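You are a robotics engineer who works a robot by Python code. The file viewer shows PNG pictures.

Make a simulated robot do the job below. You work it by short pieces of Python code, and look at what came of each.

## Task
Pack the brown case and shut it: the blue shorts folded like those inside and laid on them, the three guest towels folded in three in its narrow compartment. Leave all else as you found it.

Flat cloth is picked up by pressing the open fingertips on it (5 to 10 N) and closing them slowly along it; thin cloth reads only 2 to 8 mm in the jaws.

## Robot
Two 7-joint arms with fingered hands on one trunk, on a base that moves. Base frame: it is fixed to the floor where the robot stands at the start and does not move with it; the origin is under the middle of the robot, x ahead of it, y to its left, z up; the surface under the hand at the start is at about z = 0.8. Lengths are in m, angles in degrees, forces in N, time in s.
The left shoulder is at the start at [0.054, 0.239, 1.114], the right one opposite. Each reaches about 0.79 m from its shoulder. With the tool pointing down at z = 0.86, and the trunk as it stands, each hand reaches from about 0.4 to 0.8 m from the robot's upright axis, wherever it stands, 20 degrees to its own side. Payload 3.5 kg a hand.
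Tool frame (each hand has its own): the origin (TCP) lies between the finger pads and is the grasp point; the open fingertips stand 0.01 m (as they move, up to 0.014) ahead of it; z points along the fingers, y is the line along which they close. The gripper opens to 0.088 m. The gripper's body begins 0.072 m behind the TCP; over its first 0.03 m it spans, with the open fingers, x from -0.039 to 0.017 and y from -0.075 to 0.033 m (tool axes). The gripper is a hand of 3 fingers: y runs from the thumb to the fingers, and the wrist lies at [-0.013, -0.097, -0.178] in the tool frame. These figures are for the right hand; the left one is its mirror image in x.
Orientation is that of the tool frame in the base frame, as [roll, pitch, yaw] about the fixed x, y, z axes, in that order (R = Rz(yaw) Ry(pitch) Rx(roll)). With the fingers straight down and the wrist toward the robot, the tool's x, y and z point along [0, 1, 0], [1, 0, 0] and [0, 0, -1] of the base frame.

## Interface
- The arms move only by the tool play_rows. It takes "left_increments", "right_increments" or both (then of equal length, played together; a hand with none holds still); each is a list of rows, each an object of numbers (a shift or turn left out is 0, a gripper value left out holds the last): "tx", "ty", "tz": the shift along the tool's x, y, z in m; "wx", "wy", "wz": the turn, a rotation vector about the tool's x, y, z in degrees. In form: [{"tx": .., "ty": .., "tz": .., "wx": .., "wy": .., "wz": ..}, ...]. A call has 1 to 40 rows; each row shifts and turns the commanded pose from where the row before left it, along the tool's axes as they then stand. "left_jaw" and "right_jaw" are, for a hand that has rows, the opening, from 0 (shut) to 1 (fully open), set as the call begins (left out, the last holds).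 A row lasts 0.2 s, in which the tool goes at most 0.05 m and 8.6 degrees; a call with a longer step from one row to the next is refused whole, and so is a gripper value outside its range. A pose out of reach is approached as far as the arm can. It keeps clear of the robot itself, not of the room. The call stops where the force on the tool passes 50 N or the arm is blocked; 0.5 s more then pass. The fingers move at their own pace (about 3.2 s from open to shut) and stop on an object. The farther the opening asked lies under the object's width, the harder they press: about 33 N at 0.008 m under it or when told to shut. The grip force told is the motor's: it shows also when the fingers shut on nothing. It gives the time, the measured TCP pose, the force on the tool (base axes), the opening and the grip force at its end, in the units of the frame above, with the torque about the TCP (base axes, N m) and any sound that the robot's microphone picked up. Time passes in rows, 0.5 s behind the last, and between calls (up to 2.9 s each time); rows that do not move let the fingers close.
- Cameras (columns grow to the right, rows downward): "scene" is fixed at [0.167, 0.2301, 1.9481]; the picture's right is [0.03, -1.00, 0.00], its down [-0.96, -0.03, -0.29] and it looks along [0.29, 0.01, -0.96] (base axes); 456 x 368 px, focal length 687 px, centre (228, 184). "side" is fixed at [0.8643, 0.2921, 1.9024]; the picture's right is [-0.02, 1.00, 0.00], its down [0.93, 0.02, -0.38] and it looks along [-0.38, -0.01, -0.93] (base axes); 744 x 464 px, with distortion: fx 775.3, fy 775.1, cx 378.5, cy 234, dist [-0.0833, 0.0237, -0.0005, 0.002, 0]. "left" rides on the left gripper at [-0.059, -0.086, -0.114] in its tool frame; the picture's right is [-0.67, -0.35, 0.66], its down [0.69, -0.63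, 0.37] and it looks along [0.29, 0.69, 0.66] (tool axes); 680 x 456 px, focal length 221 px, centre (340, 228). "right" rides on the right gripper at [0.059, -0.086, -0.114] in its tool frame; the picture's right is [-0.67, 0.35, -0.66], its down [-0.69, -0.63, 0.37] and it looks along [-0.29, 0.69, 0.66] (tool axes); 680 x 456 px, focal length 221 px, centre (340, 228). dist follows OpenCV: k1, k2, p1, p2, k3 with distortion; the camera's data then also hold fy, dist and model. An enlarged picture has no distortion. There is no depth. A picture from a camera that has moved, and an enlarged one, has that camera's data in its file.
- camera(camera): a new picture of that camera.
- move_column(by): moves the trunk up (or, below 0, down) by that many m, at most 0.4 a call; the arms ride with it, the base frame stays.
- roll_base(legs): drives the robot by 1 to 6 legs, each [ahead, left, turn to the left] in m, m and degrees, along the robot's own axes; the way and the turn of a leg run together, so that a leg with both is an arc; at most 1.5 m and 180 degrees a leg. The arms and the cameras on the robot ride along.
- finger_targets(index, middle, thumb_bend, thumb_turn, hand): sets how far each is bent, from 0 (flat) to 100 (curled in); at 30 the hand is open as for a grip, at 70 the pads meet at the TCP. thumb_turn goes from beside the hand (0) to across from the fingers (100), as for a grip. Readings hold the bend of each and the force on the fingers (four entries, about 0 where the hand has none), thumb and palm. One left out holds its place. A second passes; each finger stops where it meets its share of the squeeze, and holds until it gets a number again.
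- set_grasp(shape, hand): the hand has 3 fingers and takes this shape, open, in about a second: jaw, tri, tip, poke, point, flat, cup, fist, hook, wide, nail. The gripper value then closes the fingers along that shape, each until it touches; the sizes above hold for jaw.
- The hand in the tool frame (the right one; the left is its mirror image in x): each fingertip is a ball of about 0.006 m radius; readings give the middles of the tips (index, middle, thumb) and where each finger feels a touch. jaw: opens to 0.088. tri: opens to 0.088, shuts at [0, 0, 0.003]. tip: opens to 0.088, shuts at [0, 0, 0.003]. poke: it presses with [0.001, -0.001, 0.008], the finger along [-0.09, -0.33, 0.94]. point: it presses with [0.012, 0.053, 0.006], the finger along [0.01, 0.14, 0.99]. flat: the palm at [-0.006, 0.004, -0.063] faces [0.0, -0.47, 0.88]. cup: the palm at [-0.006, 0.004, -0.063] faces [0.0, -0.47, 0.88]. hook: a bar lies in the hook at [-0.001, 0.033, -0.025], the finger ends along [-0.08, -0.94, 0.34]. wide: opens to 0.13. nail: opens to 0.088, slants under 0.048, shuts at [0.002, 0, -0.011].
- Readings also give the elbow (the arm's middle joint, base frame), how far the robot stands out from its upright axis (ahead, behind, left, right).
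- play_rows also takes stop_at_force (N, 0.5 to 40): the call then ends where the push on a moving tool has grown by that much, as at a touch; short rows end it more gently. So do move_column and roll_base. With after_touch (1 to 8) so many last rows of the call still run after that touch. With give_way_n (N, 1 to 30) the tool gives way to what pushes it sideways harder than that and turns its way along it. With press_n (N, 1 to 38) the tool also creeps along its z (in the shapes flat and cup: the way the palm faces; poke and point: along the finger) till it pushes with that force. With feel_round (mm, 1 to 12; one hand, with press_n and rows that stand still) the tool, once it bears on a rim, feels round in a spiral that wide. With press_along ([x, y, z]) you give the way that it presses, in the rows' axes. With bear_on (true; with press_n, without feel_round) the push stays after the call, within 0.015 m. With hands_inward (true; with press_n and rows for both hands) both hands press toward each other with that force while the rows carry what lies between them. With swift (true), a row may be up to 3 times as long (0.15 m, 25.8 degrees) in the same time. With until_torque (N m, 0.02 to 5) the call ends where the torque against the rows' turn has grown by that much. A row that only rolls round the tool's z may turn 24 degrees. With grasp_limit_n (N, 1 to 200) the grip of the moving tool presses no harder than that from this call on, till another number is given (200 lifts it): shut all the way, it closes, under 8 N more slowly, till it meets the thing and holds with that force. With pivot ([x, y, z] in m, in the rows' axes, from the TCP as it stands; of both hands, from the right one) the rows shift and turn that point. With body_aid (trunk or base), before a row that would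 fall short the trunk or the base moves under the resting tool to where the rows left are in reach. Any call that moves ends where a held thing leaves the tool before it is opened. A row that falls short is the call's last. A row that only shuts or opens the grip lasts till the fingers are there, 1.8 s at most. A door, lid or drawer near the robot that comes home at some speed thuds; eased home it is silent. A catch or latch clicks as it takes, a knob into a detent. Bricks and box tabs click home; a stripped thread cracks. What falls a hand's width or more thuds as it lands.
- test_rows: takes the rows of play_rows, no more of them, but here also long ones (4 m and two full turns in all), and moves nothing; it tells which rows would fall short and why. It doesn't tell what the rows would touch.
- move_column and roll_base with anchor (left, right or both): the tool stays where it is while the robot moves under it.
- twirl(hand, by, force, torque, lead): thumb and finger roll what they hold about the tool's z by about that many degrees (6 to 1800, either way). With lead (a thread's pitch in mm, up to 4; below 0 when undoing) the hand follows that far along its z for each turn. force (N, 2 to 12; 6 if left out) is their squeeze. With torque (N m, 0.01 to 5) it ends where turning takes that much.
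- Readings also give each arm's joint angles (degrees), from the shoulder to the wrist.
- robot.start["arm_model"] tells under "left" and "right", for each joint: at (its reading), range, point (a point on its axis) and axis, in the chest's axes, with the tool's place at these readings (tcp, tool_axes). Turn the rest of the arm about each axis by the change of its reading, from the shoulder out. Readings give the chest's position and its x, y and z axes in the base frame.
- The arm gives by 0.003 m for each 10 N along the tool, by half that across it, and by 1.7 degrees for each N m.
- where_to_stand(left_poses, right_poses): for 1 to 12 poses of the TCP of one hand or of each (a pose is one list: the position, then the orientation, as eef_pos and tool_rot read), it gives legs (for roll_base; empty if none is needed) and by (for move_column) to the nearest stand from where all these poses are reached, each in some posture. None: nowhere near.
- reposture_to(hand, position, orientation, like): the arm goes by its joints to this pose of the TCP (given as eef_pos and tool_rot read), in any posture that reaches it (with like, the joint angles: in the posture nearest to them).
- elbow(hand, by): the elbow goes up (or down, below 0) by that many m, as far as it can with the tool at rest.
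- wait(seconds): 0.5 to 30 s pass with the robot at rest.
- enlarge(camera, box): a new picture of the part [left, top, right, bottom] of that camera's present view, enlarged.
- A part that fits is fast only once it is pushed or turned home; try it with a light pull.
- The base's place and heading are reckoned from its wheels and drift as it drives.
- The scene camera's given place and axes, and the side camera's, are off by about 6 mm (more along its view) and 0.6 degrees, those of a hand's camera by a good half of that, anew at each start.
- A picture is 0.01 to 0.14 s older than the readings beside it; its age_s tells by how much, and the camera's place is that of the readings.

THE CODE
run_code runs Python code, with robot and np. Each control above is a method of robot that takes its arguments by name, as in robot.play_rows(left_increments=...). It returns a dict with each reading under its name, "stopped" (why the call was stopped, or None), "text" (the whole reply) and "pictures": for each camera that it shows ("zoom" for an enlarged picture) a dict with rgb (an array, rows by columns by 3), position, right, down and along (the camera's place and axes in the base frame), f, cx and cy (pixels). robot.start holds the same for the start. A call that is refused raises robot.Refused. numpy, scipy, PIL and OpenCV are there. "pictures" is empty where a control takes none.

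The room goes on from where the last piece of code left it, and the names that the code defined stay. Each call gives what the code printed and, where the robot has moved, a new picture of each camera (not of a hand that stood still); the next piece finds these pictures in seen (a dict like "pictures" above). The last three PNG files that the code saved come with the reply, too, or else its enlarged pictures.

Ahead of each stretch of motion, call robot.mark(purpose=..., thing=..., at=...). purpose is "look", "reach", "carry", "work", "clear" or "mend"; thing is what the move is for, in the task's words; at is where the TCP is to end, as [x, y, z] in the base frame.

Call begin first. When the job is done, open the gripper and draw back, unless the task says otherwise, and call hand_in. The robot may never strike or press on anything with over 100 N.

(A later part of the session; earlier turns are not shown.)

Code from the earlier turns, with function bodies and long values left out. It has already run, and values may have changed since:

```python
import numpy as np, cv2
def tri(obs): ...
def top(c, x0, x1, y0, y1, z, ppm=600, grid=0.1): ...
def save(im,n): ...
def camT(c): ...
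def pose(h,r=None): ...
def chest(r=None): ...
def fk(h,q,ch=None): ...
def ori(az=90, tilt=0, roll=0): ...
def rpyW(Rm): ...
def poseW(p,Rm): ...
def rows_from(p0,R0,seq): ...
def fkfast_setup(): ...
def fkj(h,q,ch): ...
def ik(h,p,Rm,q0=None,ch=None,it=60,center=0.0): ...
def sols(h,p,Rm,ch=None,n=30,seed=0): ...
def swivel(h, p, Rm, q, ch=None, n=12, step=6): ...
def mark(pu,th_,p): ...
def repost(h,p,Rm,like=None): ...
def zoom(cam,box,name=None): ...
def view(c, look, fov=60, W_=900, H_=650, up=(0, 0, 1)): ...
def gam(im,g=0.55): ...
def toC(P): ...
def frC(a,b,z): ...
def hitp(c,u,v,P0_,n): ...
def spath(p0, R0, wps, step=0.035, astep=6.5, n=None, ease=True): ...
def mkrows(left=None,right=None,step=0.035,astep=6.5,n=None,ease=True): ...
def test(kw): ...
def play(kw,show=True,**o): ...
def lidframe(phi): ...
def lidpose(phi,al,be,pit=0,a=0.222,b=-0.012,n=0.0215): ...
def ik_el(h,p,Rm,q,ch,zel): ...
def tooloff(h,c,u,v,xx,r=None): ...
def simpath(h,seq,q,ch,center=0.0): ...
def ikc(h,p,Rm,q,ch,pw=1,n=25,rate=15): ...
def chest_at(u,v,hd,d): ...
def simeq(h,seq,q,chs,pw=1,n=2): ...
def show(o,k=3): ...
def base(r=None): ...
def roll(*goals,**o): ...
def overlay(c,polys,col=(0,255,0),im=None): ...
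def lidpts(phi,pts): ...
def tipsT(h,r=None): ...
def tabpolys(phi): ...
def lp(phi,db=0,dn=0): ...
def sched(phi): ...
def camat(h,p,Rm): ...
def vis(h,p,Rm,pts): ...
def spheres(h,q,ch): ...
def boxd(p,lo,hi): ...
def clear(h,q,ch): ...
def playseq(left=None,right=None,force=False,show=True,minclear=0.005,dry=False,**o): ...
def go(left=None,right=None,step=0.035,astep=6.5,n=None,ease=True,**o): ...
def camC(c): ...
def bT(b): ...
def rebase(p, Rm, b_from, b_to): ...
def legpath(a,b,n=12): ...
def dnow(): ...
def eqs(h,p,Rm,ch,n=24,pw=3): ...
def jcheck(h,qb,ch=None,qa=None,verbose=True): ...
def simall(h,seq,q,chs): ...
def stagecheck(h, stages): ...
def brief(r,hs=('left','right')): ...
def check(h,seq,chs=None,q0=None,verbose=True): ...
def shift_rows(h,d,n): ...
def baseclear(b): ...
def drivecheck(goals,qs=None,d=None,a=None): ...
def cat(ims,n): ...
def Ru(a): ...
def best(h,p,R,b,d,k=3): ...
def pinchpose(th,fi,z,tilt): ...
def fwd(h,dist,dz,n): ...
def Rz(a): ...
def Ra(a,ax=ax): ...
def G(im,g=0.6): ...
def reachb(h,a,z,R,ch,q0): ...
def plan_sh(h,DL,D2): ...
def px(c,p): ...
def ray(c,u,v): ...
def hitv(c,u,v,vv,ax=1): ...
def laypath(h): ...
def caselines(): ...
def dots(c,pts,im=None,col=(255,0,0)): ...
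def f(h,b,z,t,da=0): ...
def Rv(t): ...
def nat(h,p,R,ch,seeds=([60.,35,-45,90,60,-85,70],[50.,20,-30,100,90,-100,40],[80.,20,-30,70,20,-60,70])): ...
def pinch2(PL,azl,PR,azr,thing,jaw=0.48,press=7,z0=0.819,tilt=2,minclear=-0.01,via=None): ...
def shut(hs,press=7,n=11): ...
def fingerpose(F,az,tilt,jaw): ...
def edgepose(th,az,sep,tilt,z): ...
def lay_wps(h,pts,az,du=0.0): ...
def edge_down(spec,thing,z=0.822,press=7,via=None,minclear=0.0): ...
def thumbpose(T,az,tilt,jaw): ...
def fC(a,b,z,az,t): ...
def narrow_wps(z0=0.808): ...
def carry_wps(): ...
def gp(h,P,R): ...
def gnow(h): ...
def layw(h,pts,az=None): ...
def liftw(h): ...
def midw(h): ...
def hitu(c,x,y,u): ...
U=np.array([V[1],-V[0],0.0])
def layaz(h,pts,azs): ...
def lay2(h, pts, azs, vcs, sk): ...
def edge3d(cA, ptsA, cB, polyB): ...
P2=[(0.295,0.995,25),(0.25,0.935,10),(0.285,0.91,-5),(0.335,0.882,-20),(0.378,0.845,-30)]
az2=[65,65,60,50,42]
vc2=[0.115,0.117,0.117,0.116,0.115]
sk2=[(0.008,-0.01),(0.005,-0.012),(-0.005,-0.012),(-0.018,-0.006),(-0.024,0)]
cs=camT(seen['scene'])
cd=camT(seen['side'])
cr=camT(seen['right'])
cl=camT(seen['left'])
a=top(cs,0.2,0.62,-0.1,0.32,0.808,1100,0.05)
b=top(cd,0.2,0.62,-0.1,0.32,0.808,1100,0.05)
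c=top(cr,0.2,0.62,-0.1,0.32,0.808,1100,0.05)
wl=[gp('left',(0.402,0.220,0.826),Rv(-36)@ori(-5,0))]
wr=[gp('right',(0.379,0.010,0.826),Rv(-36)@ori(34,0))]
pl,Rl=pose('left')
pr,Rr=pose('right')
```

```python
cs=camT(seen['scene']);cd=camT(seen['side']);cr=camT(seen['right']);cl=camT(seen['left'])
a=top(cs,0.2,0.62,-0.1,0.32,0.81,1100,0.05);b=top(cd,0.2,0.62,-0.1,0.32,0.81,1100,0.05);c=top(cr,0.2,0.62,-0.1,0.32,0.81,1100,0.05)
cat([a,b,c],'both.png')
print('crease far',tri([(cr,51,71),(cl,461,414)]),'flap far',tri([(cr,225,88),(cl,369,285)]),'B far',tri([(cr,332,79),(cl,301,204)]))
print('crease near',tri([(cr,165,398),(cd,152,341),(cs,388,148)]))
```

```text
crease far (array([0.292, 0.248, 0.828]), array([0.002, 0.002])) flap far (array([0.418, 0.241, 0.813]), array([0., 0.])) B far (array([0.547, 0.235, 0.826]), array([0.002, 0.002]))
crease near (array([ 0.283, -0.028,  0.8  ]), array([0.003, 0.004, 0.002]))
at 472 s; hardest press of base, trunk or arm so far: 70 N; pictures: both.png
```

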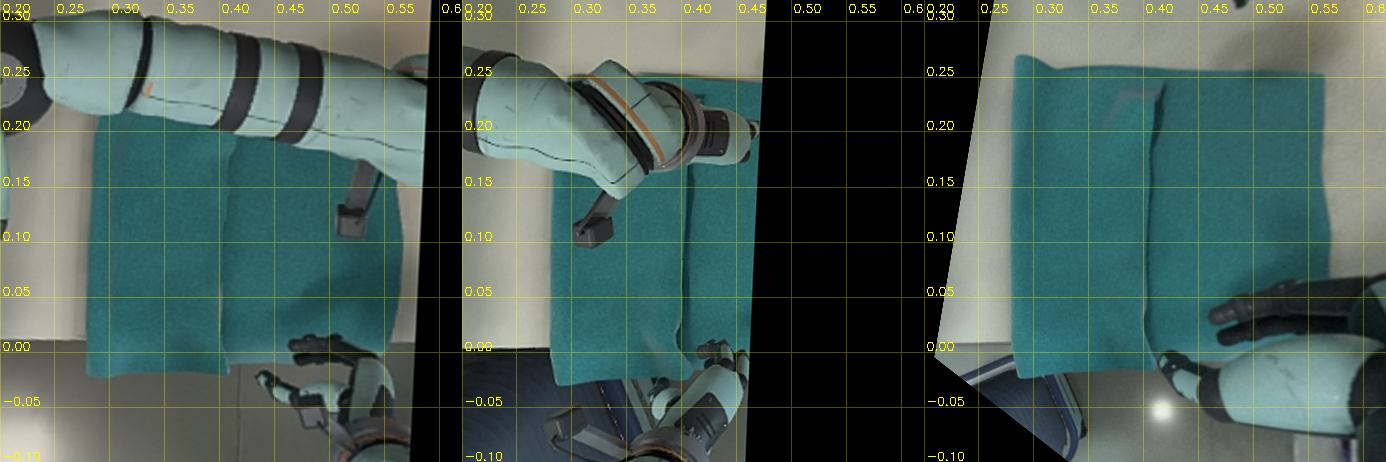

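```python
spec={'left':((0.273,0.222),-2,0.068,4.5),'right':((0.262,0.020),22,0.074,4.5)}
for h,(th,az,sep,tilt) in spec.items():
    P_,R_,J_=edgepose(th,az,sep,tilt,0.822);print(h,P_,J_)
via={'left':[(np.array([0.345,0.218,0.895]),Rv(-6)@ori(-2,0))],'right':[(np.array([0.335,0.028,0.89]),Rv(-6)@ori(25,0))]}
hs=edge_down(spec,'teal guest towel',via=via,press=8)
```

```text
left [0.307 0.221 0.822] 0.6321839080459771
right [0.296 0.034 0.822] 0.7011494252873564
CHECK left 7 (0.059, 'palm-table', 6, 3) q [ 54. 118. -59. 126. 102. -21.  10.] elbz [1.14, 1.13, 1.13, 1.13] err [0.0, 0.0, 0.0, 0.0]
CHECK right 7 (0.059, 'palm-table', 6, 3) q [ 129.   -2.  -90.   92.  103. -109.  161.] elbz [1.09, 1.11, 1.06, 1.1] err [0.0, 0.0, 0.0, 0.0]
Traceback (most recent call last):
  File "code46", line 30, in go
    return playseq(**seqs,**o)
  File "code46", line 22, in playseq
    return play(kw,show,**o)
  File "code19", line 35, in play
    if show: brief(r,[k.split('_')[0] for k in kw])
             ~~~~~^^^^^^^^^^^^^^^^^^^^^^^^^^^^^^^^^
  File "code79", line 3, in brief
    print('t',r['time'],'stopped:',r['stopped'],'| base',np.round(base(r),3))
                                                         ~~~~~~~~^^^^^^^^^^^
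ValueError: setting an array element with a sequence. The requested array has an inhomogeneous shape after 1 dimensions. The detected shape was (3,) + inhomogeneous part.
at 474 s; hardest press of base, trunk or arm so far: 70 N; pictures: scene, right, left, side
```

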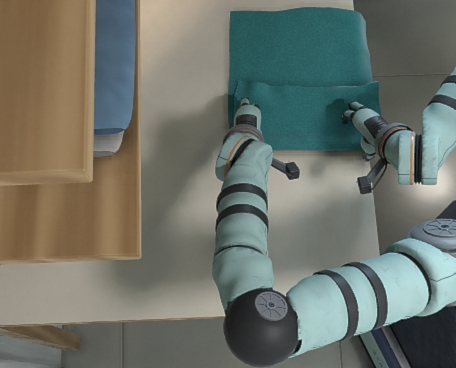

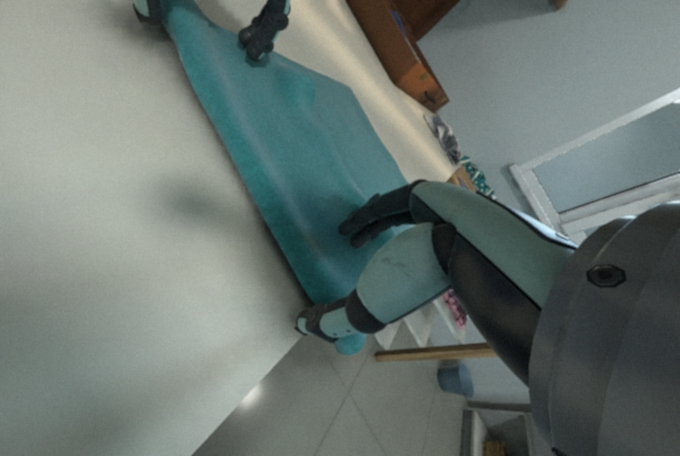

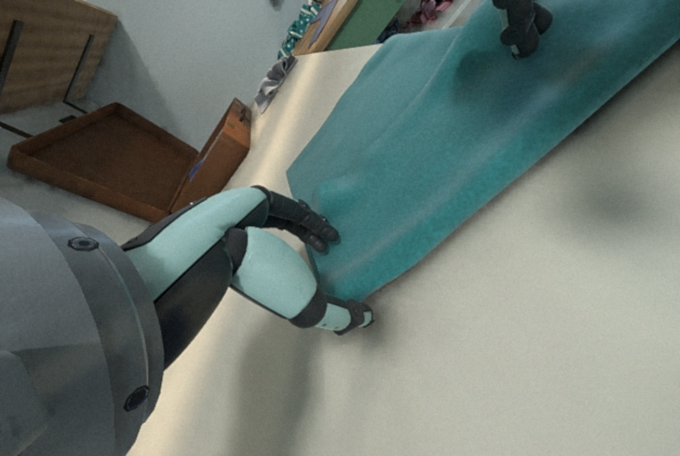

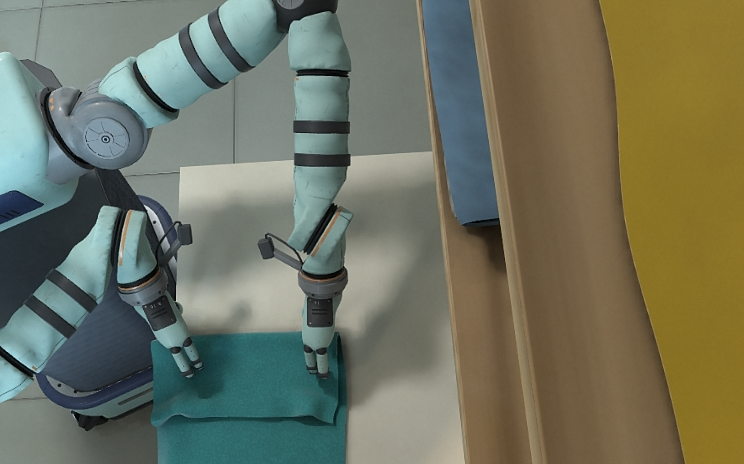

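```python
import types
fs=[v for v in list(globals().values()) if isinstance(v,types.FunctionType) and v.__globals__ is globals()]
def names(c):
    s=set(c.co_names)
    for k in c.co_consts:
        if isinstance(k,types.CodeType): s|=names(k)
    return s
import dis
def gl(c):
    s={i.argval for i in dis.get_instructions(c) if i.opname=='LOAD_GLOBAL'}
    for k in c.co_consts:
        if isinstance(k,types.CodeType): s|=gl(k)
    return s
used={}
for f_ in fs:
    for n_ in gl(f_.__code__):
        if n_ in globals() and not isinstance(globals()[n_],(types.FunctionType,types.ModuleType,type)): used.setdefault(n_,[]).append(f_.__name__)
for n_,v_ in used.items(): print(n_,v_,str(globals()[n_])[:80].replace('\n',' '))
```

```text
U ['T', 'W', 'camT', 'Mt'] [0.997 0.078 0.   ]
V ['T', 'W', 'camT', 'Mt'] [-0.078  0.997  0.   ]
O ['T', 'W', 'camT', 'toT', 'toW'] [ 0.308 -0.037  0.   ]
ST ['upd', 'pose', 'chest', 'ik', 'base', 'tipsT', 'check', 'dnow', 'drivecheck', 'jcheck'] {'r': {'stopped': None, 'text': "time: 474.0\nleft_eef_pos: [0.5958, 0.2073, 0.8
AM ['fk', 'ik', 'fkfast_setup', 'fkj', 'sols', 'ikc', 'eqs', 'nat'] {'left': {'at': [-33.13, 64.13, 48.04, 134.82, 94.51, -80.78, 40.92], 'range': [
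robot ['mark', 'repost', 'zoom', 'test', 'play', 'roll', 'playseq'] <__main__.Robot object at 0x7fe1f03b4980>
CO ['toC', 'frC', 'camC'] [0.975 0.334 0.   ]
CU ['toC', 'frC', 'lidframe', 'camC'] [ 0.999 -0.048  0.   ]
CV ['toC', 'frC', 'lidframe', 'camC'] [0.048 0.999 0.   ]
HZ ['lidframe'] 0.886
HB ['lidframe', 'lidpose', 'lidpts', 'tabpolys', 'clear'] 0.335
th ['base'] (0.262, 0.02)
CAMR ['camat'] {'left': {'right': array([-0.67 , -0.347,  0.656]), 'down': array([ 0.685, -0.63
MASK ['vis'] [[0 0 0 ... 0 0 0]  [0 0 0 ... 0 0 0]  [0 0 0 ... 0 0 0]  ...  [0 0 0 ... 1 1 1]
LIDANG ['clear'] [88]
OBS ['clear', 'drivecheck'] {'table': ([-0.02, 0.0, 0.68], [1.62, 0.76, 0.803]), 'side': ([1.03, -0.75, 0], 
BU ['plan_sh'] (0.36, -0.69, 88)
GR ['plan_sh'] [ 0.47  -0.005  0.811]
AZ ['plan_sh', 'laypath'] {'left': 64, 'right': 90}
GL ['plan_sh'] [ 0.298 -0.009  0.811]
BC ['plan_sh'] (0.775, -0.218, 77)
AA ['laypath'] {'left': 0.024, 'right': 0.193}
VF ['lay_wps'] 0.201
VN ['lay_wps'] -0.002
BC2 ['carry_wps'] (0.772, -0.222, 104)
AN ['narrow_wps'] 0.402
gR ['gp', 'gnow'] [ 0.    -0.008  0.003]
gL ['gp', 'gnow'] [0.007 0.013 0.   ]
SP ['liftw', 'layw', 'midw', 'layaz'] 0.209
VC ['layw', 'layaz'] 0.095
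SP2 ['lay2'] 0.2085
at 474 s; hardest press of base, trunk or arm so far: 70 N; pictures: none, as the robot has not moved
```

```python
th=float(np.arctan2(U[1],U[0]))
PROT={k:(globals()[k].copy() if hasattr(globals()[k],'copy') else globals()[k]) for k in ['U','V','O','th','CO','CU','CV','HZ','HB','gL','gR']}
def fix(): globals().update(PROT)
print(base(),[np.round(tipsT(h),3).tolist() for h in ('left','right')])
hs=['left','right']
mark('reach','teal guest towel',pose('right')[0]-[0,0,0.012])
r=play({h+'_increments':[dict(tz=0.002)]*2+[dict(tx=0.0)]*5 for h in hs},press_n=8)
print([np.round(tipsT(h),3).tolist() for h in hs])
```

```text
(np.float64(0.025109532076750273), np.float64(-0.3042078424348831), np.float64(23.7)) [[[0.34, 0.215, 0.82], [0.341, 0.229, 0.822], [0.273, 0.222, 0.816]], [[0.328, 0.051, 0.823], [0.332, 0.038, 0.822], [0.261, 0.018, 0.817]]]
t 475.9 stopped: None | base [ 0.025 -0.304 23.6  ]
  left [0.307 0.22  0.812] z [ 0.08  0.   -1.  ] y [ 1.   -0.03  0.08] F [-0.7  0.9  7.6] gap 0.0546 grip 0.1 q [ 55. 116. -60. 126.  95. -20.  15.] elb [-0.05  0.23  1.13]
  right [0.296 0.032 0.812] z [ 0.07  0.02 -1.  ] y [0.92 0.38 0.08] F [ 0.4 -0.9  9.1] gap 0.0605 grip 0.1 q [ 108.   -4.  -77.   92.   98. -138.  166.] elb [ 0.4  -0.22  1.  ]
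[[[0.342, 0.215, 0.812], [0.34, 0.228, 0.811], [0.273, 0.221, 0.806]], [[0.328, 0.052, 0.813], [0.334, 0.039, 0.811], [0.261, 0.018, 0.807]]]
at 476 s; hardest press of base, trunk or arm so far: 70 N; pictures: scene, right, left, side
```

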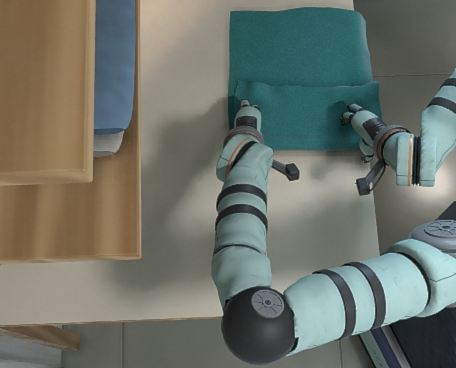

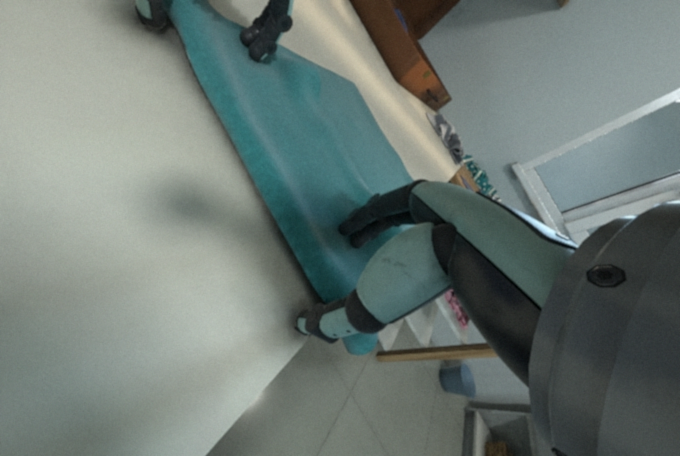

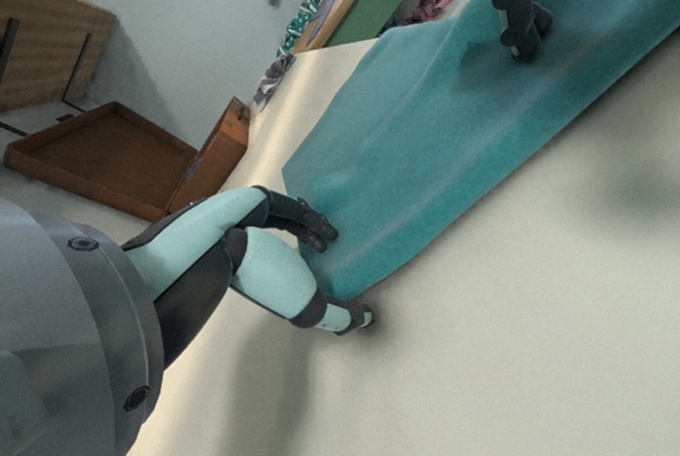

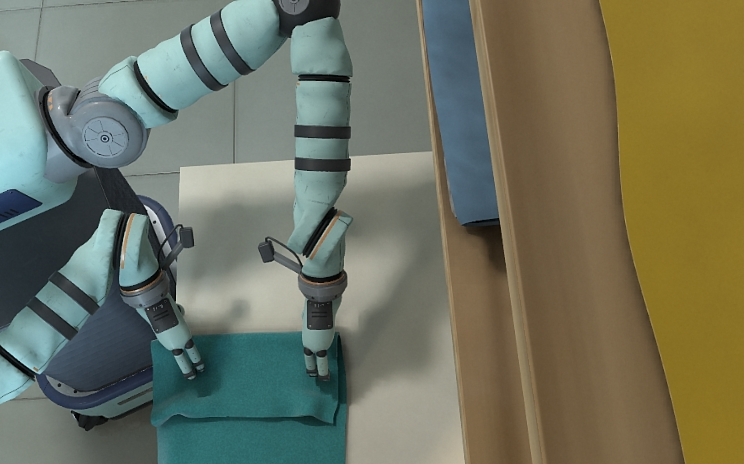

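```python
mark('work','teal guest towel',pose('right')[0]+[0.014,0.005,0])
rows=[dict(ty=0.0016,tz=0.0003,wx=-0.3)]*9+[dict(tx=0.0)]*7
r=play({h+'_increments':rows for h in hs},press_n=8,left_jaw=0.0,right_jaw=0.0)
print([np.round(tipsT(h),3).tolist() for h in hs],r['left_bend'],r['right_bend'])
a=zoom('left',[270,195,430,325]);b=zoom('right',[260,200,420,330])
cat([G(a['rgb'],0.7),G(b['rgb'],0.7)],'both.png')
```

```text
t 479.6 stopped: None | base [ 0.025 -0.304 23.7  ]
  left [0.323 0.22  0.813] z [ 0.13 -0.   -0.99] y [ 0.99 -0.03  0.13] F [4.3 2.5 7.8] gap 0.0034 grip 25.5 q [ 54. 114. -60. 125.  90. -18.  19.] elb [-0.05  0.23  1.12]
  right [0.31  0.038 0.813] z [ 0.12  0.04 -0.99] y [0.92 0.38 0.13] F [ 2.  -0.4  8.6] gap 0.0073 grip 0.1 q [ 107.   -4.  -78.   91.   95. -137.  165.] elb [ 0.41 -0.22  1.  ]
[[[0.327, 0.214, 0.809], [0.331, 0.229, 0.813], [0.311, 0.219, 0.807]], [[0.321, 0.049, 0.811], [0.329, 0.036, 0.813], [0.303, 0.035, 0.81]]] [67.0, 70.0, 67.0, 100.0] [62.0, 61.0, 70.0, 100.0]
at 480 s; hardest press of base, trunk or arm so far: 70 N; pictures: scene, right, left, side, both.png
```

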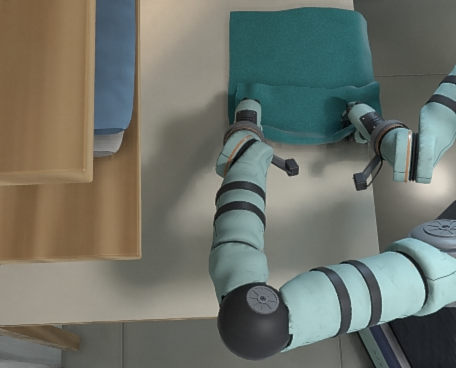

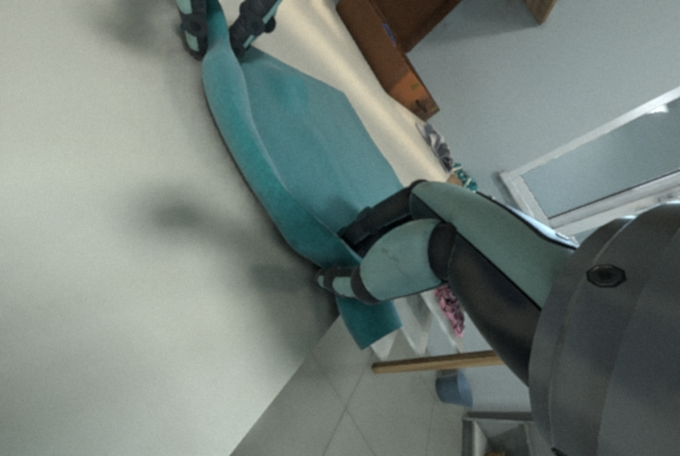

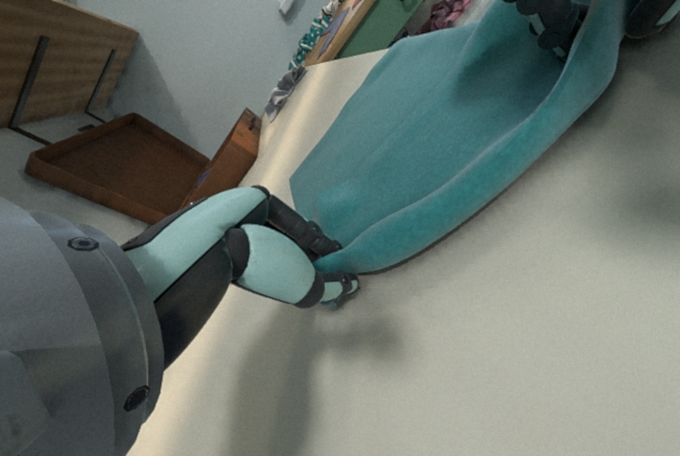

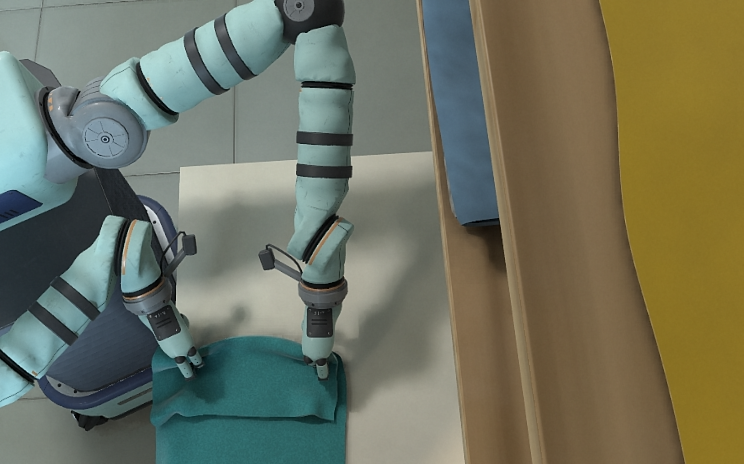

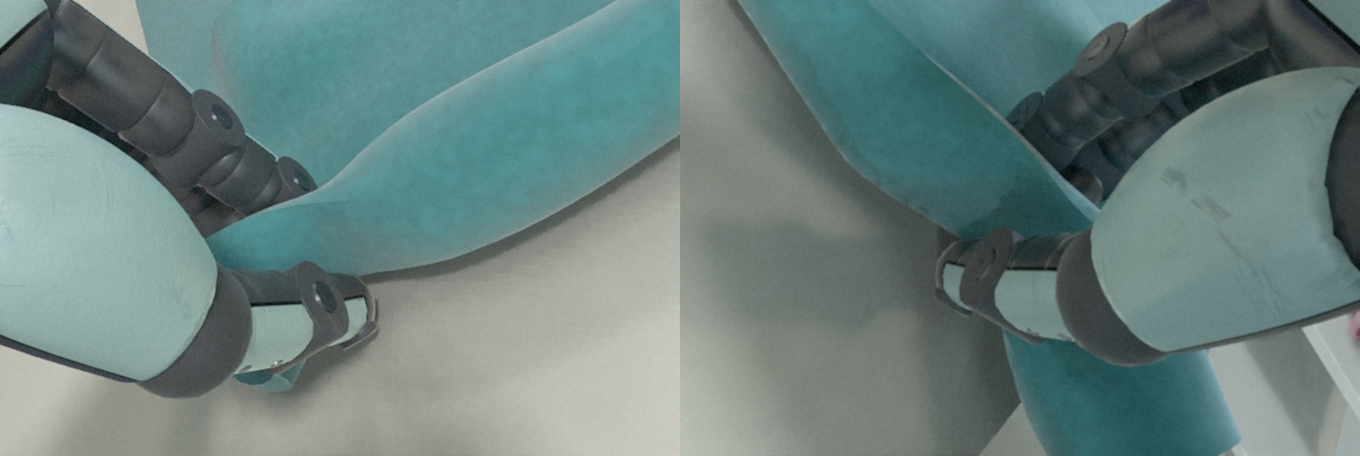

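```python
r=play({h+'_increments':[dict(tx=0.0)]*2 for h in hs},left_jaw=0.0,right_jaw=0.0)
assert r['right_finger_force']>15 and r['left_finger_force']>15
RL=[(0.335,0.87,4),(0.378,0.91,0),(0.415,0.925,-5),(0.45,0.908,-12),(0.488,0.876,-20),(0.522,0.846,-25)]
wl=[(np.array([u+0.005,0.222,z]),Rv(t)@ori(-2,0)) for u,z,t in RL]
wr=[(np.array([u-0.005,0.036,z]),Rv(t)@ori(23,0)) for u,z,t in RL]
mark('work','teal guest towel',wr[-1][0])
r=go(left=wl,right=wr,step=0.02)
```

```text
t 480.2 stopped: None | base [ 0.025 -0.304 23.7  ]
  left [0.323 0.22  0.813] z [ 0.13 -0.   -0.99] y [ 0.99 -0.03  0.13] F [1.9 1.9 6.9] gap 0.0011 grip 25.1 q [ 54. 114. -60. 125.  90. -18.  19.] elb [-0.05  0.23  1.12]
  right [0.311 0.038 0.814] z [ 0.12  0.05 -0.99] y [0.92 0.38 0.13] F [3.8 0.1 8.3] gap 0.0029 grip 24.5 q [ 107.   -4.  -78.   91.   95. -138.  164.] elb [ 0.41 -0.22  1.  ]
CHECK left 17 (0.061, 'palm-table', 0, 3) q [  92.   53.  -56.   56.  115. -103.   28.] elbz [0.97, 1.0, 1.02, 1.02] err [0.0, 0.0, 0.0, 0.0]
CHECK right 17 (0.062, 'palm-table', 0, 3) q [105.  16. -66.  60. 104. -98.  99.] elbz [0.97, 1.01, 0.96, 1.02] err [0.0, 0.0, 0.0, 0.0]
t 484.4 stopped: None | base [ 0.025 -0.304 23.6  ]
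  left [0.527 0.223 0.841] z [-0.42  0.   -0.91] y [ 0.9  -0.04 -0.42] F [ 0.2 -1.8 -0.4] gap 0.0 grip 25.2 q [  93.   55.  -60.   58.  116. -101.   28.] elb [0.23 0.2  1.02]
  right [0.516 0.036 0.842] z [-0.42  0.   -0.91] y [ 0.84  0.39 -0.39] F [ 0.4 -0.1 -1.4] gap 0.0023 grip 25.0 q [  98.   12.  -51.   63.   95. -110.  103.] elb [ 0.47 -0.3   0.98]
at 484 s; hardest press of base, trunk or arm so far: 70 N; pictures: scene, right, left, side
```

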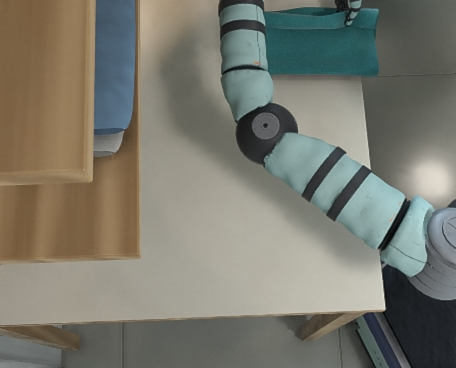

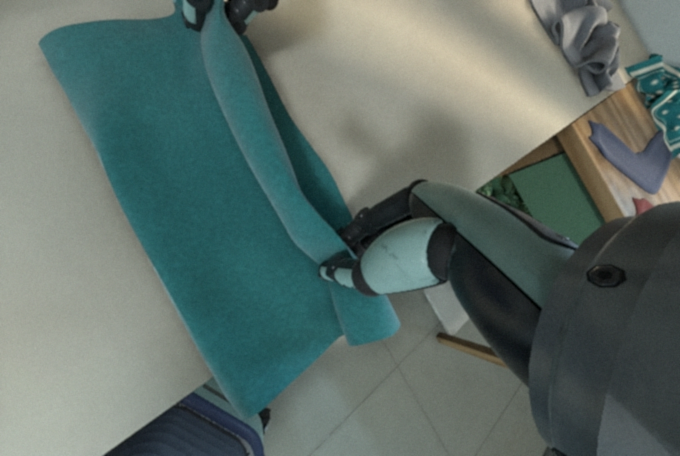

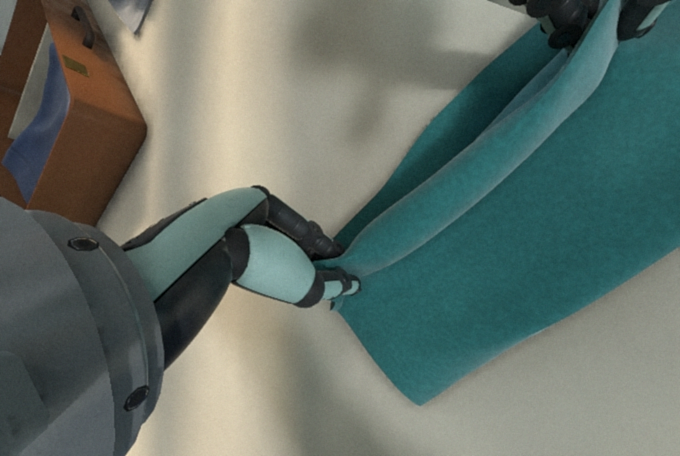

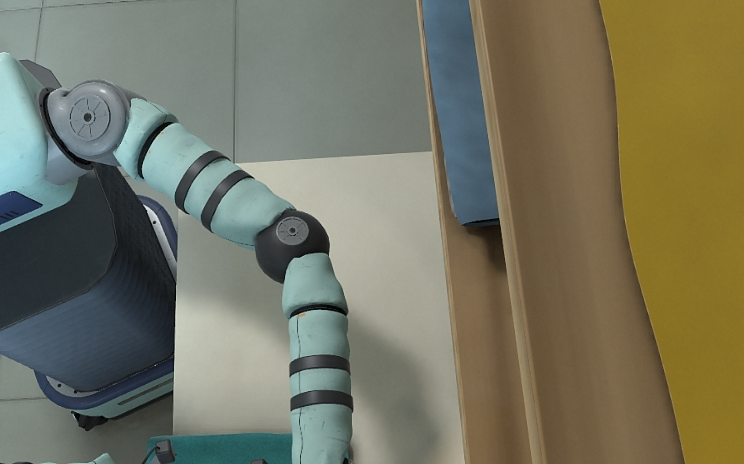

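```python
cs=camT(seen['scene']);cd=camT(seen['side']);cr=camT(seen['right']);cl=camT(seen['left'])
a=top(cs,0.35,0.65,-0.1,0.32,0.82,1300,0.05);b=top(cl,0.35,0.65,-0.1,0.32,0.805,1300,0.05);c=top(cr,0.35,0.65,-0.1,0.32,0.805,1300,0.05)
cat([a,b,c],'both.png')
print('apex far',tri([(cr,40,43),(cl,420,405)]),'apex near',tri([(cr,245,420),(cs,378,75),(cd,149,438)]),'crease near',tri([(cr,400,326),(cs,378,10)]))
```

```text
apex far (array([0.429, 0.256, 0.813]), array([0.002, 0.002])) apex near (array([ 0.424, -0.026,  0.803]), array([0.001, 0.002, 0.003])) crease near (array([ 0.546, -0.032,  0.827]), array([0.002, 0.002]))
at 484 s; hardest press of base, trunk or arm so far: 70 N; pictures: both.png
```

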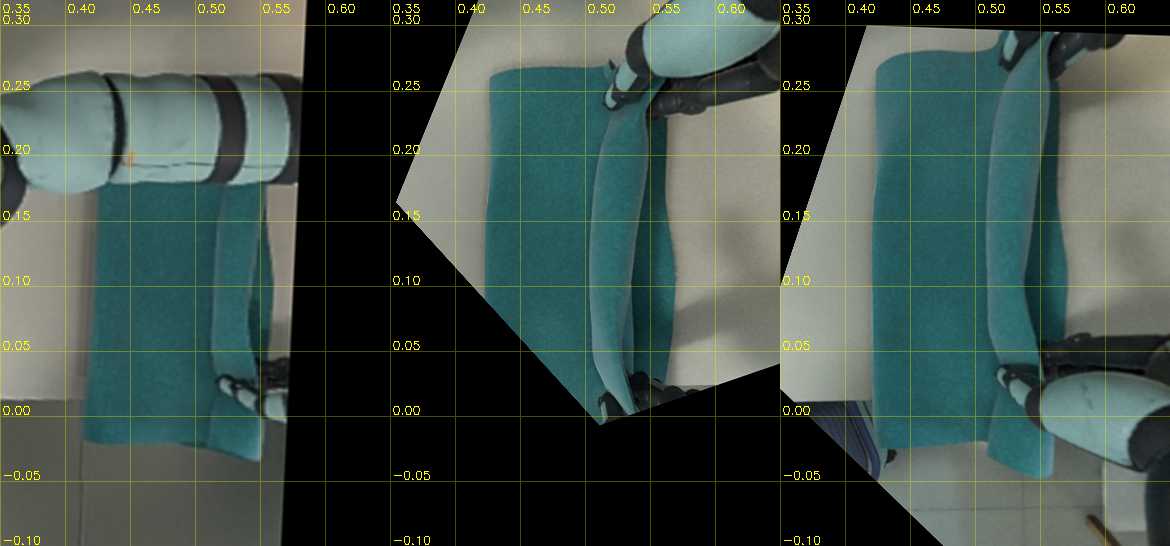

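```python
wl=[(np.array([0.535,0.222,0.832]),Rv(-28)@ori(-2,0))];wr=[(np.array([0.527,0.036,0.832]),Rv(-28)@ori(23,0))]
mark('work','teal guest towel',wr[-1][0])
r=go(left=wl,right=wr,step=0.008)
mark('clear','teal guest towel',wr[-1][0]+[0.03,0,0.07])
r=play({h+'_increments':[dict(tx=0.0)]*4 for h in('left','right')},left_jaw=0.34,right_jaw=0.34)
pl,Rl=pose('left');pr,Rr=pose('right')
r=go(left=[(pl+[0.02,0,0.014],Rl),(pl+[0.022,0,0.075],Rv(-14)@ori(-2,0))],right=[(pr+[0.02,0,0.014],Rr),(pr+[0.022,-0.005,0.075],Rv(-14)@ori(30,4))],step=0.018)
```

```text
CHECK left 3 (0.07, 'palm-table', 2, 1) q [  93.   49.  -58.   48.  115. -104.   26.] elbz [0.96, 1.0, 1.02, 1.01] err [0.0, 0.0, 0.0, 0.0]
CHECK right 3 (0.068, 'palm-table', 2, 3) q [  98.   11.  -51.   56.   96. -106.   96.] elbz [0.95, 0.99, 0.98, 0.98] err [0.0, 0.0, 0.0, 0.0]
t 485.6 stopped: None | base [ 0.025 -0.304 23.7  ]
  left [0.535 0.222 0.833] z [-0.47 -0.   -0.88] y [ 0.88 -0.04 -0.47] F [ 1.9 -0.2 -0.2] gap 0.0 grip 25.0 q [  94.   50.  -60.   49.  117. -104.   26.] elb [0.25 0.18 1.02]
  right [0.527 0.036 0.832] z [-0.47 -0.   -0.88] y [ 0.81  0.39 -0.43] F [-0.6 -0.1  1.2] gap 0.0023 grip 24.9 q [  97.   11.  -49.   57.   95. -108.   97.] elb [ 0.47 -0.29  0.98]
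t 487.9 stopped: None | base [ 0.025 -0.304 23.6  ]
  left [0.534 0.221 0.833] z [-0.47 -0.   -0.88] y [ 0.88 -0.04 -0.47] F [1.4 0.6 0. ] gap 0.0307 grip 0.0 q [  94.   50.  -60.   50.  117. -104.   26.] elb [0.25 0.18 1.02]
  right [0.526 0.035 0.832] z [-0.47 -0.   -0.88] y [ 0.81  0.39 -0.43] F [ 0.2 -0.9 -0.4] gap 0.0311 grip 0.0 q [  97.   11.  -49.   58.   95. -108.   98.] elb [ 0.47 -0.29  0.98]
CHECK left 6 (0.076, 'palm-table', 0, 0) q [ 94.  55. -50.  58. 112. -99.  27.] elbz [0.99, 1.01, 1.04, 1.03] err [0.0, 0.0, 0.0, 0.0]
CHECK right 6 (0.073, 'palm-table', 0, 0) q [ 103.   18.  -53.   70.   89. -107.   97.] elbz [0.96, 1.04, 1.01, 1.01] err [0.0, 0.0, 0.0, 0.0]
t 489.6 stopped: None | base [ 0.025 -0.304 23.6  ]
  left [0.556 0.222 0.907] z [-0.24 -0.   -0.97] y [ 0.97 -0.04 -0.24] F [ 2.8 -0.4  0.6] gap 0.0307 grip 0.1 q [ 96.  57. -55.  59. 114. -96.  27.] elb [0.22 0.2  1.04]
  right [0.548 0.03  0.907] z [-0.19  0.03 -0.98] y [ 0.85  0.5  -0.15] F [-0.4  0.8 -1.1] gap 0.0311 grip 0.1 q [ 102.   18.  -50.   71.   88. -110.   97.] elb [ 0.49 -0.31  1.01]
at 490 s; hardest press of base, trunk or arm so far: 70 N; pictures: scene, right, left, side
```

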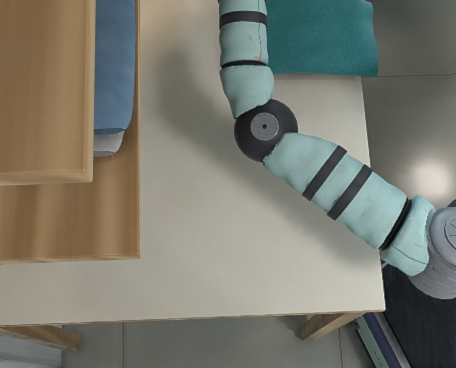

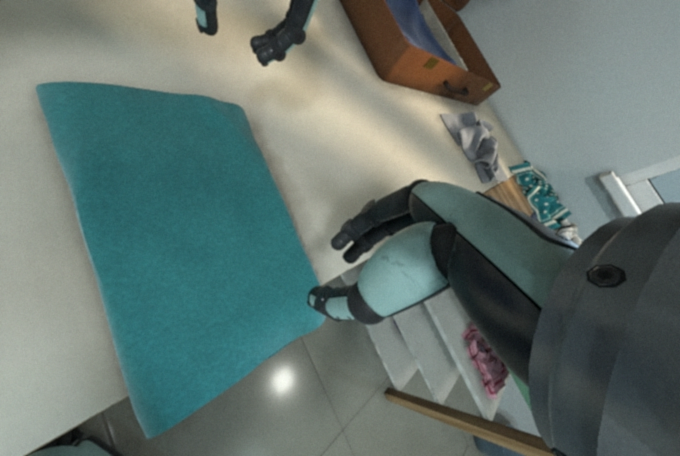

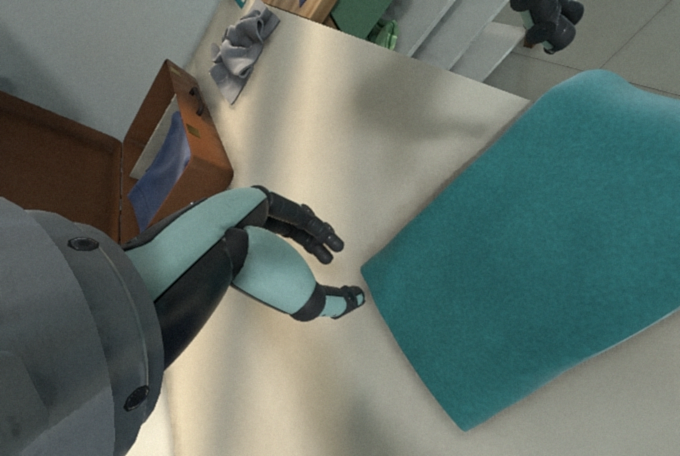

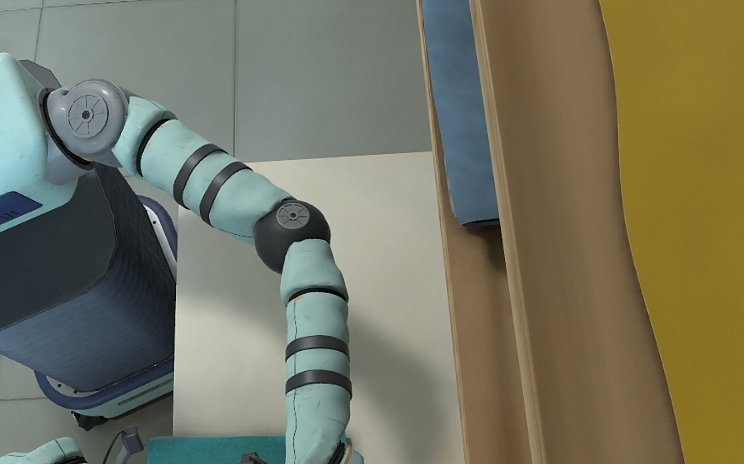

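```python
cs=camT(seen['scene']);cd=camT(seen['side']);cr=camT(seen['right']);cl=camT(seen['left'])
a=top(cs,0.35,0.65,-0.1,0.32,0.815,1300,0.05);b=top(cl,0.35,0.65,-0.1,0.32,0.815,1300,0.05);c=top(cr,0.35,0.65,-0.1,0.32,0.815,1300,0.05)
cat([a,b,c],'both.png')
print('apex far',tri([(cr,37,86),(cl,465,431)]),'crease far',tri([(cr,243,106),(cl,361,270)]),'apex near',tri([(cr,148,438),(cs,378,76),(cd,148,440)]))
UG=0.495
def underw(UG):
    pre=[(np.array([UG+0.03,-0.03,0.925]),ori(55,25)),(np.array([UG+0.012,-0.09,0.875]),ori(78,58)),(np.array([UG,-0.078,0.795]),ori(88,76))]
    arc=[thumbpose((UG,v,z),88,82,1) for v,z in [(-0.04,0.741),(0.002,0.739),(0,0.749),(-0.01,0.762),(-0.02,0.778),(-0.034,0.786)]]
    return pre,arc
pre,arc=underw(UG)
for p_,R_ in pre+arc: print(p_, 'thumb',p_+R_@[0,-0.05,0.001],'fing',p_+R_@[0,0.05,0.002])
stagecheck('right',[('rows',pre),('rows',arc)])
go(right=pre+arc,dry=True)
```

```text
apex far (array([0.43 , 0.258, 0.817]), array([0.002, 0.002])) crease far (array([0.582, 0.246, 0.823]), array([0.001, 0.001])) apex near (array([ 0.425, -0.025,  0.799]), array([0.005, 0.001, 0.006]))
[ 0.525 -0.03   0.925] thumb [ 0.499 -0.067  0.903] fing [0.551 0.008 0.944]
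[ 0.507 -0.09   0.875] thumb [ 0.502 -0.115  0.832] fing [ 0.513 -0.062  0.916]
[ 0.495 -0.078  0.795] thumb [ 0.495 -0.089  0.746] fing [ 0.495 -0.064  0.843]
[ 0.495 -0.035  0.791] thumb [ 0.495 -0.04   0.741] fing [ 0.496 -0.026  0.84 ]
[0.495 0.007 0.789] thumb [0.495 0.002 0.739] fing [0.496 0.016 0.838]
[0.495 0.005 0.799] thumb [ 0.495 -0.     0.749] fing [0.496 0.014 0.848]
[ 0.495 -0.005  0.812] thumb [ 0.495 -0.01   0.762] fing [0.496 0.004 0.861]
[ 0.495 -0.015  0.828] thumb [ 0.495 -0.02   0.778] fing [ 0.496 -0.006  0.877]
[ 0.495 -0.029  0.836] thumb [ 0.495 -0.034  0.786] fing [ 0.496 -0.02   0.885]
[19, 24] CHECK right 24 (0.038, 'palm-table', 21, 0) q [ 41.  21. -36.  91. -15.  34.  33.] elbz [0.78, 0.77, 0.76, 0.76] err [0.0, 0.0, 0.0, 0.0]
CHECK right 23 (0.037, 'palm-table', 19, 0) q [ 41.  21. -35.  91. -16.  33.  35.] elbz [0.78, 0.77, 0.76, 0.76] err [0.0, 0.0, 0.0, 0.0]
at 490 s; hardest press of base, trunk or arm so far: 70 N; pictures: scene, side, both.png
```

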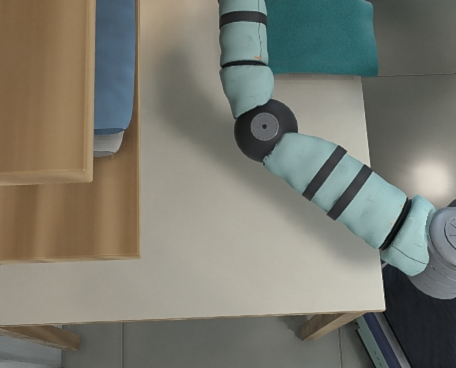

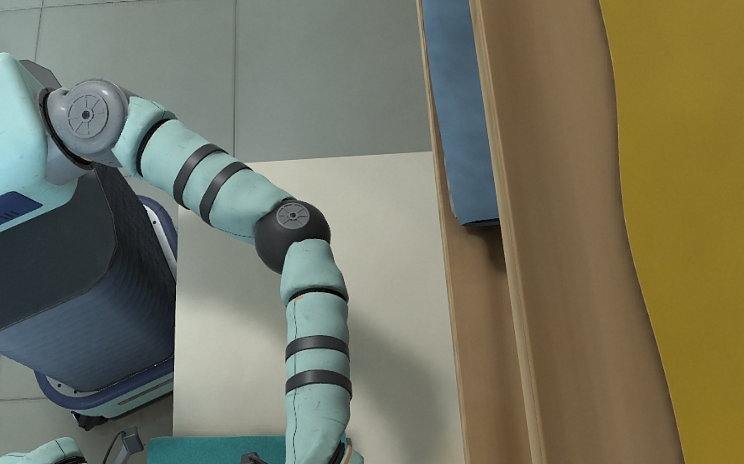

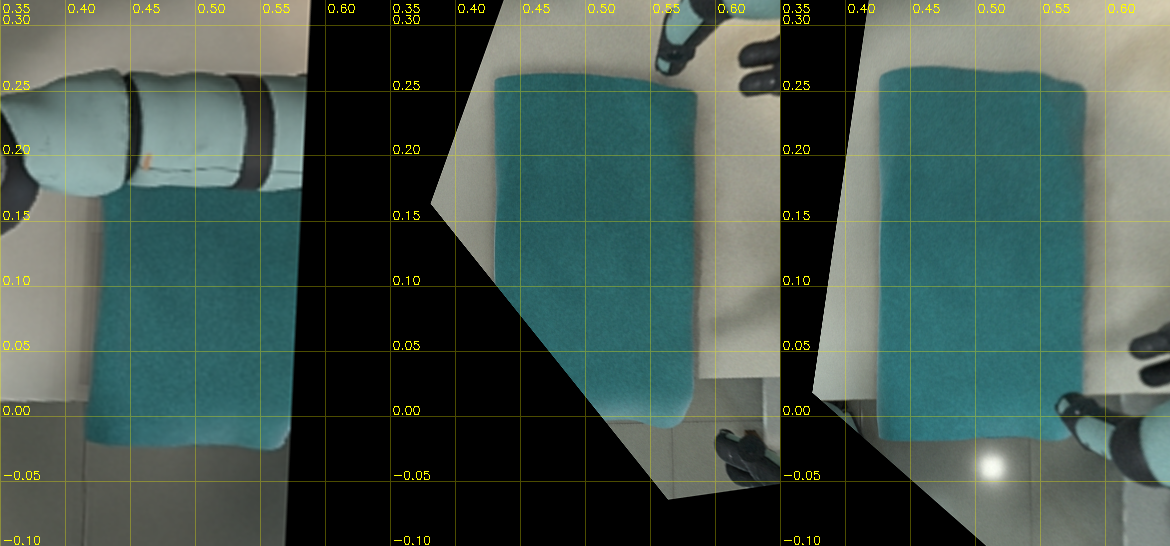

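```python
UG=0.503
pre,arc=underw(UG)
wl=[(np.array([0.52,0.21,0.99]),ori(-8,5)),(np.array([0.43,0.17,1.08]),ori(-15,25))]
mark('reach','teal guest towel',pre[-1][0])
r=go(left=wl,right=pre,right_jaw=1.0,left_jaw=0.34)
```

```text
CHECK left 19 (0.108, 'wrist-shelf', 18, 0) q [ 63.  93. -12. 107. 124. -64.  17.] elbz [1.04, 1.02, 1.09, 1.06] err [0.0, 0.0, 0.0, 0.0]
CHECK right 19 (0.123, 'palm-table', 18, 3) q [ 37.  30. -37.  94. -14.  34.  35.] elbz [0.79, 0.78, 0.77, 0.76] err [0.0, 0.0, 0.0, 0.0]
t 494.6 stopped: None | base [ 0.025 -0.304 23.7  ]
  left [0.43  0.169 1.08 ] z [ 0.41 -0.11 -0.91] y [ 0.88 -0.23  0.42] F [ 0.7 -1.1 -1.1] gap 0.0307 grip 0.0 q [ 74.  99. -27. 108. 128. -57.  13.] elb [0.01 0.25 1.09]
  right [ 0.503 -0.078  0.795] z [ 0.03  0.97 -0.24] y [0.01 0.24 0.97] F [-0.1 -2.   0.9] gap 0.08 grip 0.2 q [ 38.  32. -39.  95.  -8.  34.  31.] elb [ 0.39 -0.54  0.77]
at 495 s; hardest press of base, trunk or arm so far: 70 N; pictures: scene, right, left, side
```

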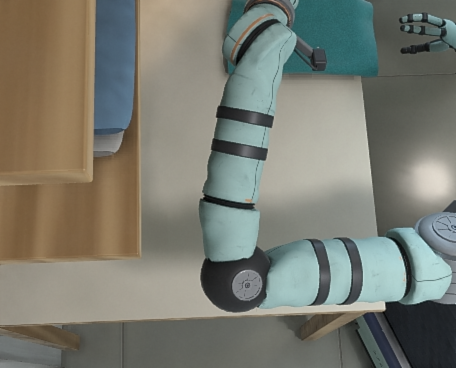

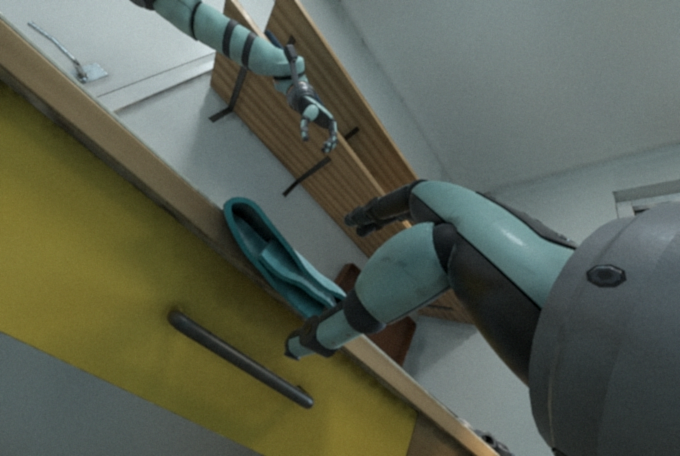

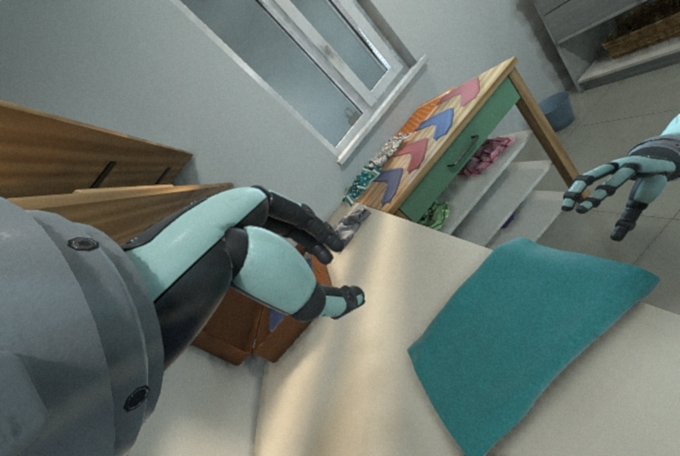

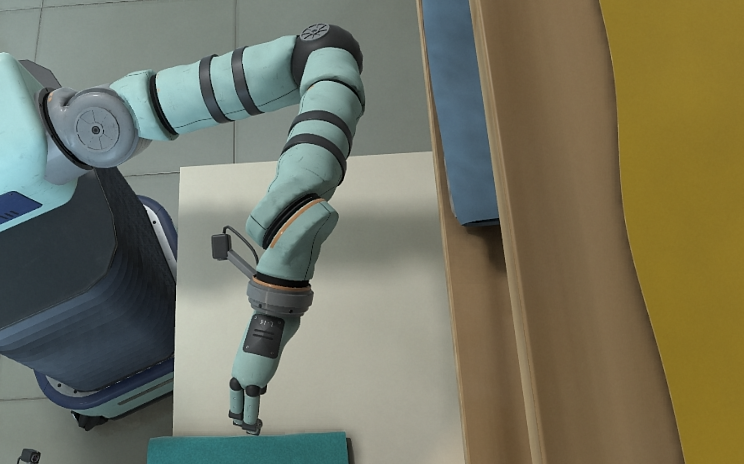

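```python
cr=camT(seen['right']);cs=camT(seen['scene'])
z=zoom('right',[205,180,385,350]);save(G(z['rgb'],0.6),'a.png')
print(cr['position'])
for vv in(-0.02,-0.005,0.005):
    print(vv,[np.round(hitv(cr,x,y,vv),3).tolist() for x,y in [(224,206),(240,248),(270,285),(303,318),(290,247),(345,293)]])
print('table edge',[np.round(hitv(cr,x,y,0.003),3).tolist() for x,y in [(215,207),(200,228),(370,340),(355,358)]])
```

```text
[ 0.441 -0.206  0.739]
-0.02 [[0.424, -0.02, 0.795], [0.455, -0.02, 0.779], [0.492, -0.02, 0.772], [0.534, -0.02, 0.768], [0.485, -0.02, 0.807], [0.559, -0.02, 0.81]]
-0.005 [[0.423, -0.005, 0.8], [0.456, -0.005, 0.782], [0.497, -0.005, 0.774], [0.542, -0.005, 0.77], [0.489, -0.005, 0.812], [0.568, -0.005, 0.816]]
0.005 [[0.422, 0.005, 0.803], [0.457, 0.005, 0.784], [0.499, 0.005, 0.776], [0.547, 0.005, 0.771], [0.491, 0.005, 0.816], [0.575, 0.005, 0.82]]
table edge [[0.418, 0.003, 0.796], [0.423, 0.003, 0.776], [0.634, 0.003, 0.798], [0.625, 0.003, 0.772]]
at 497 s; hardest press of base, trunk or arm so far: 70 N; pictures: a.png
```

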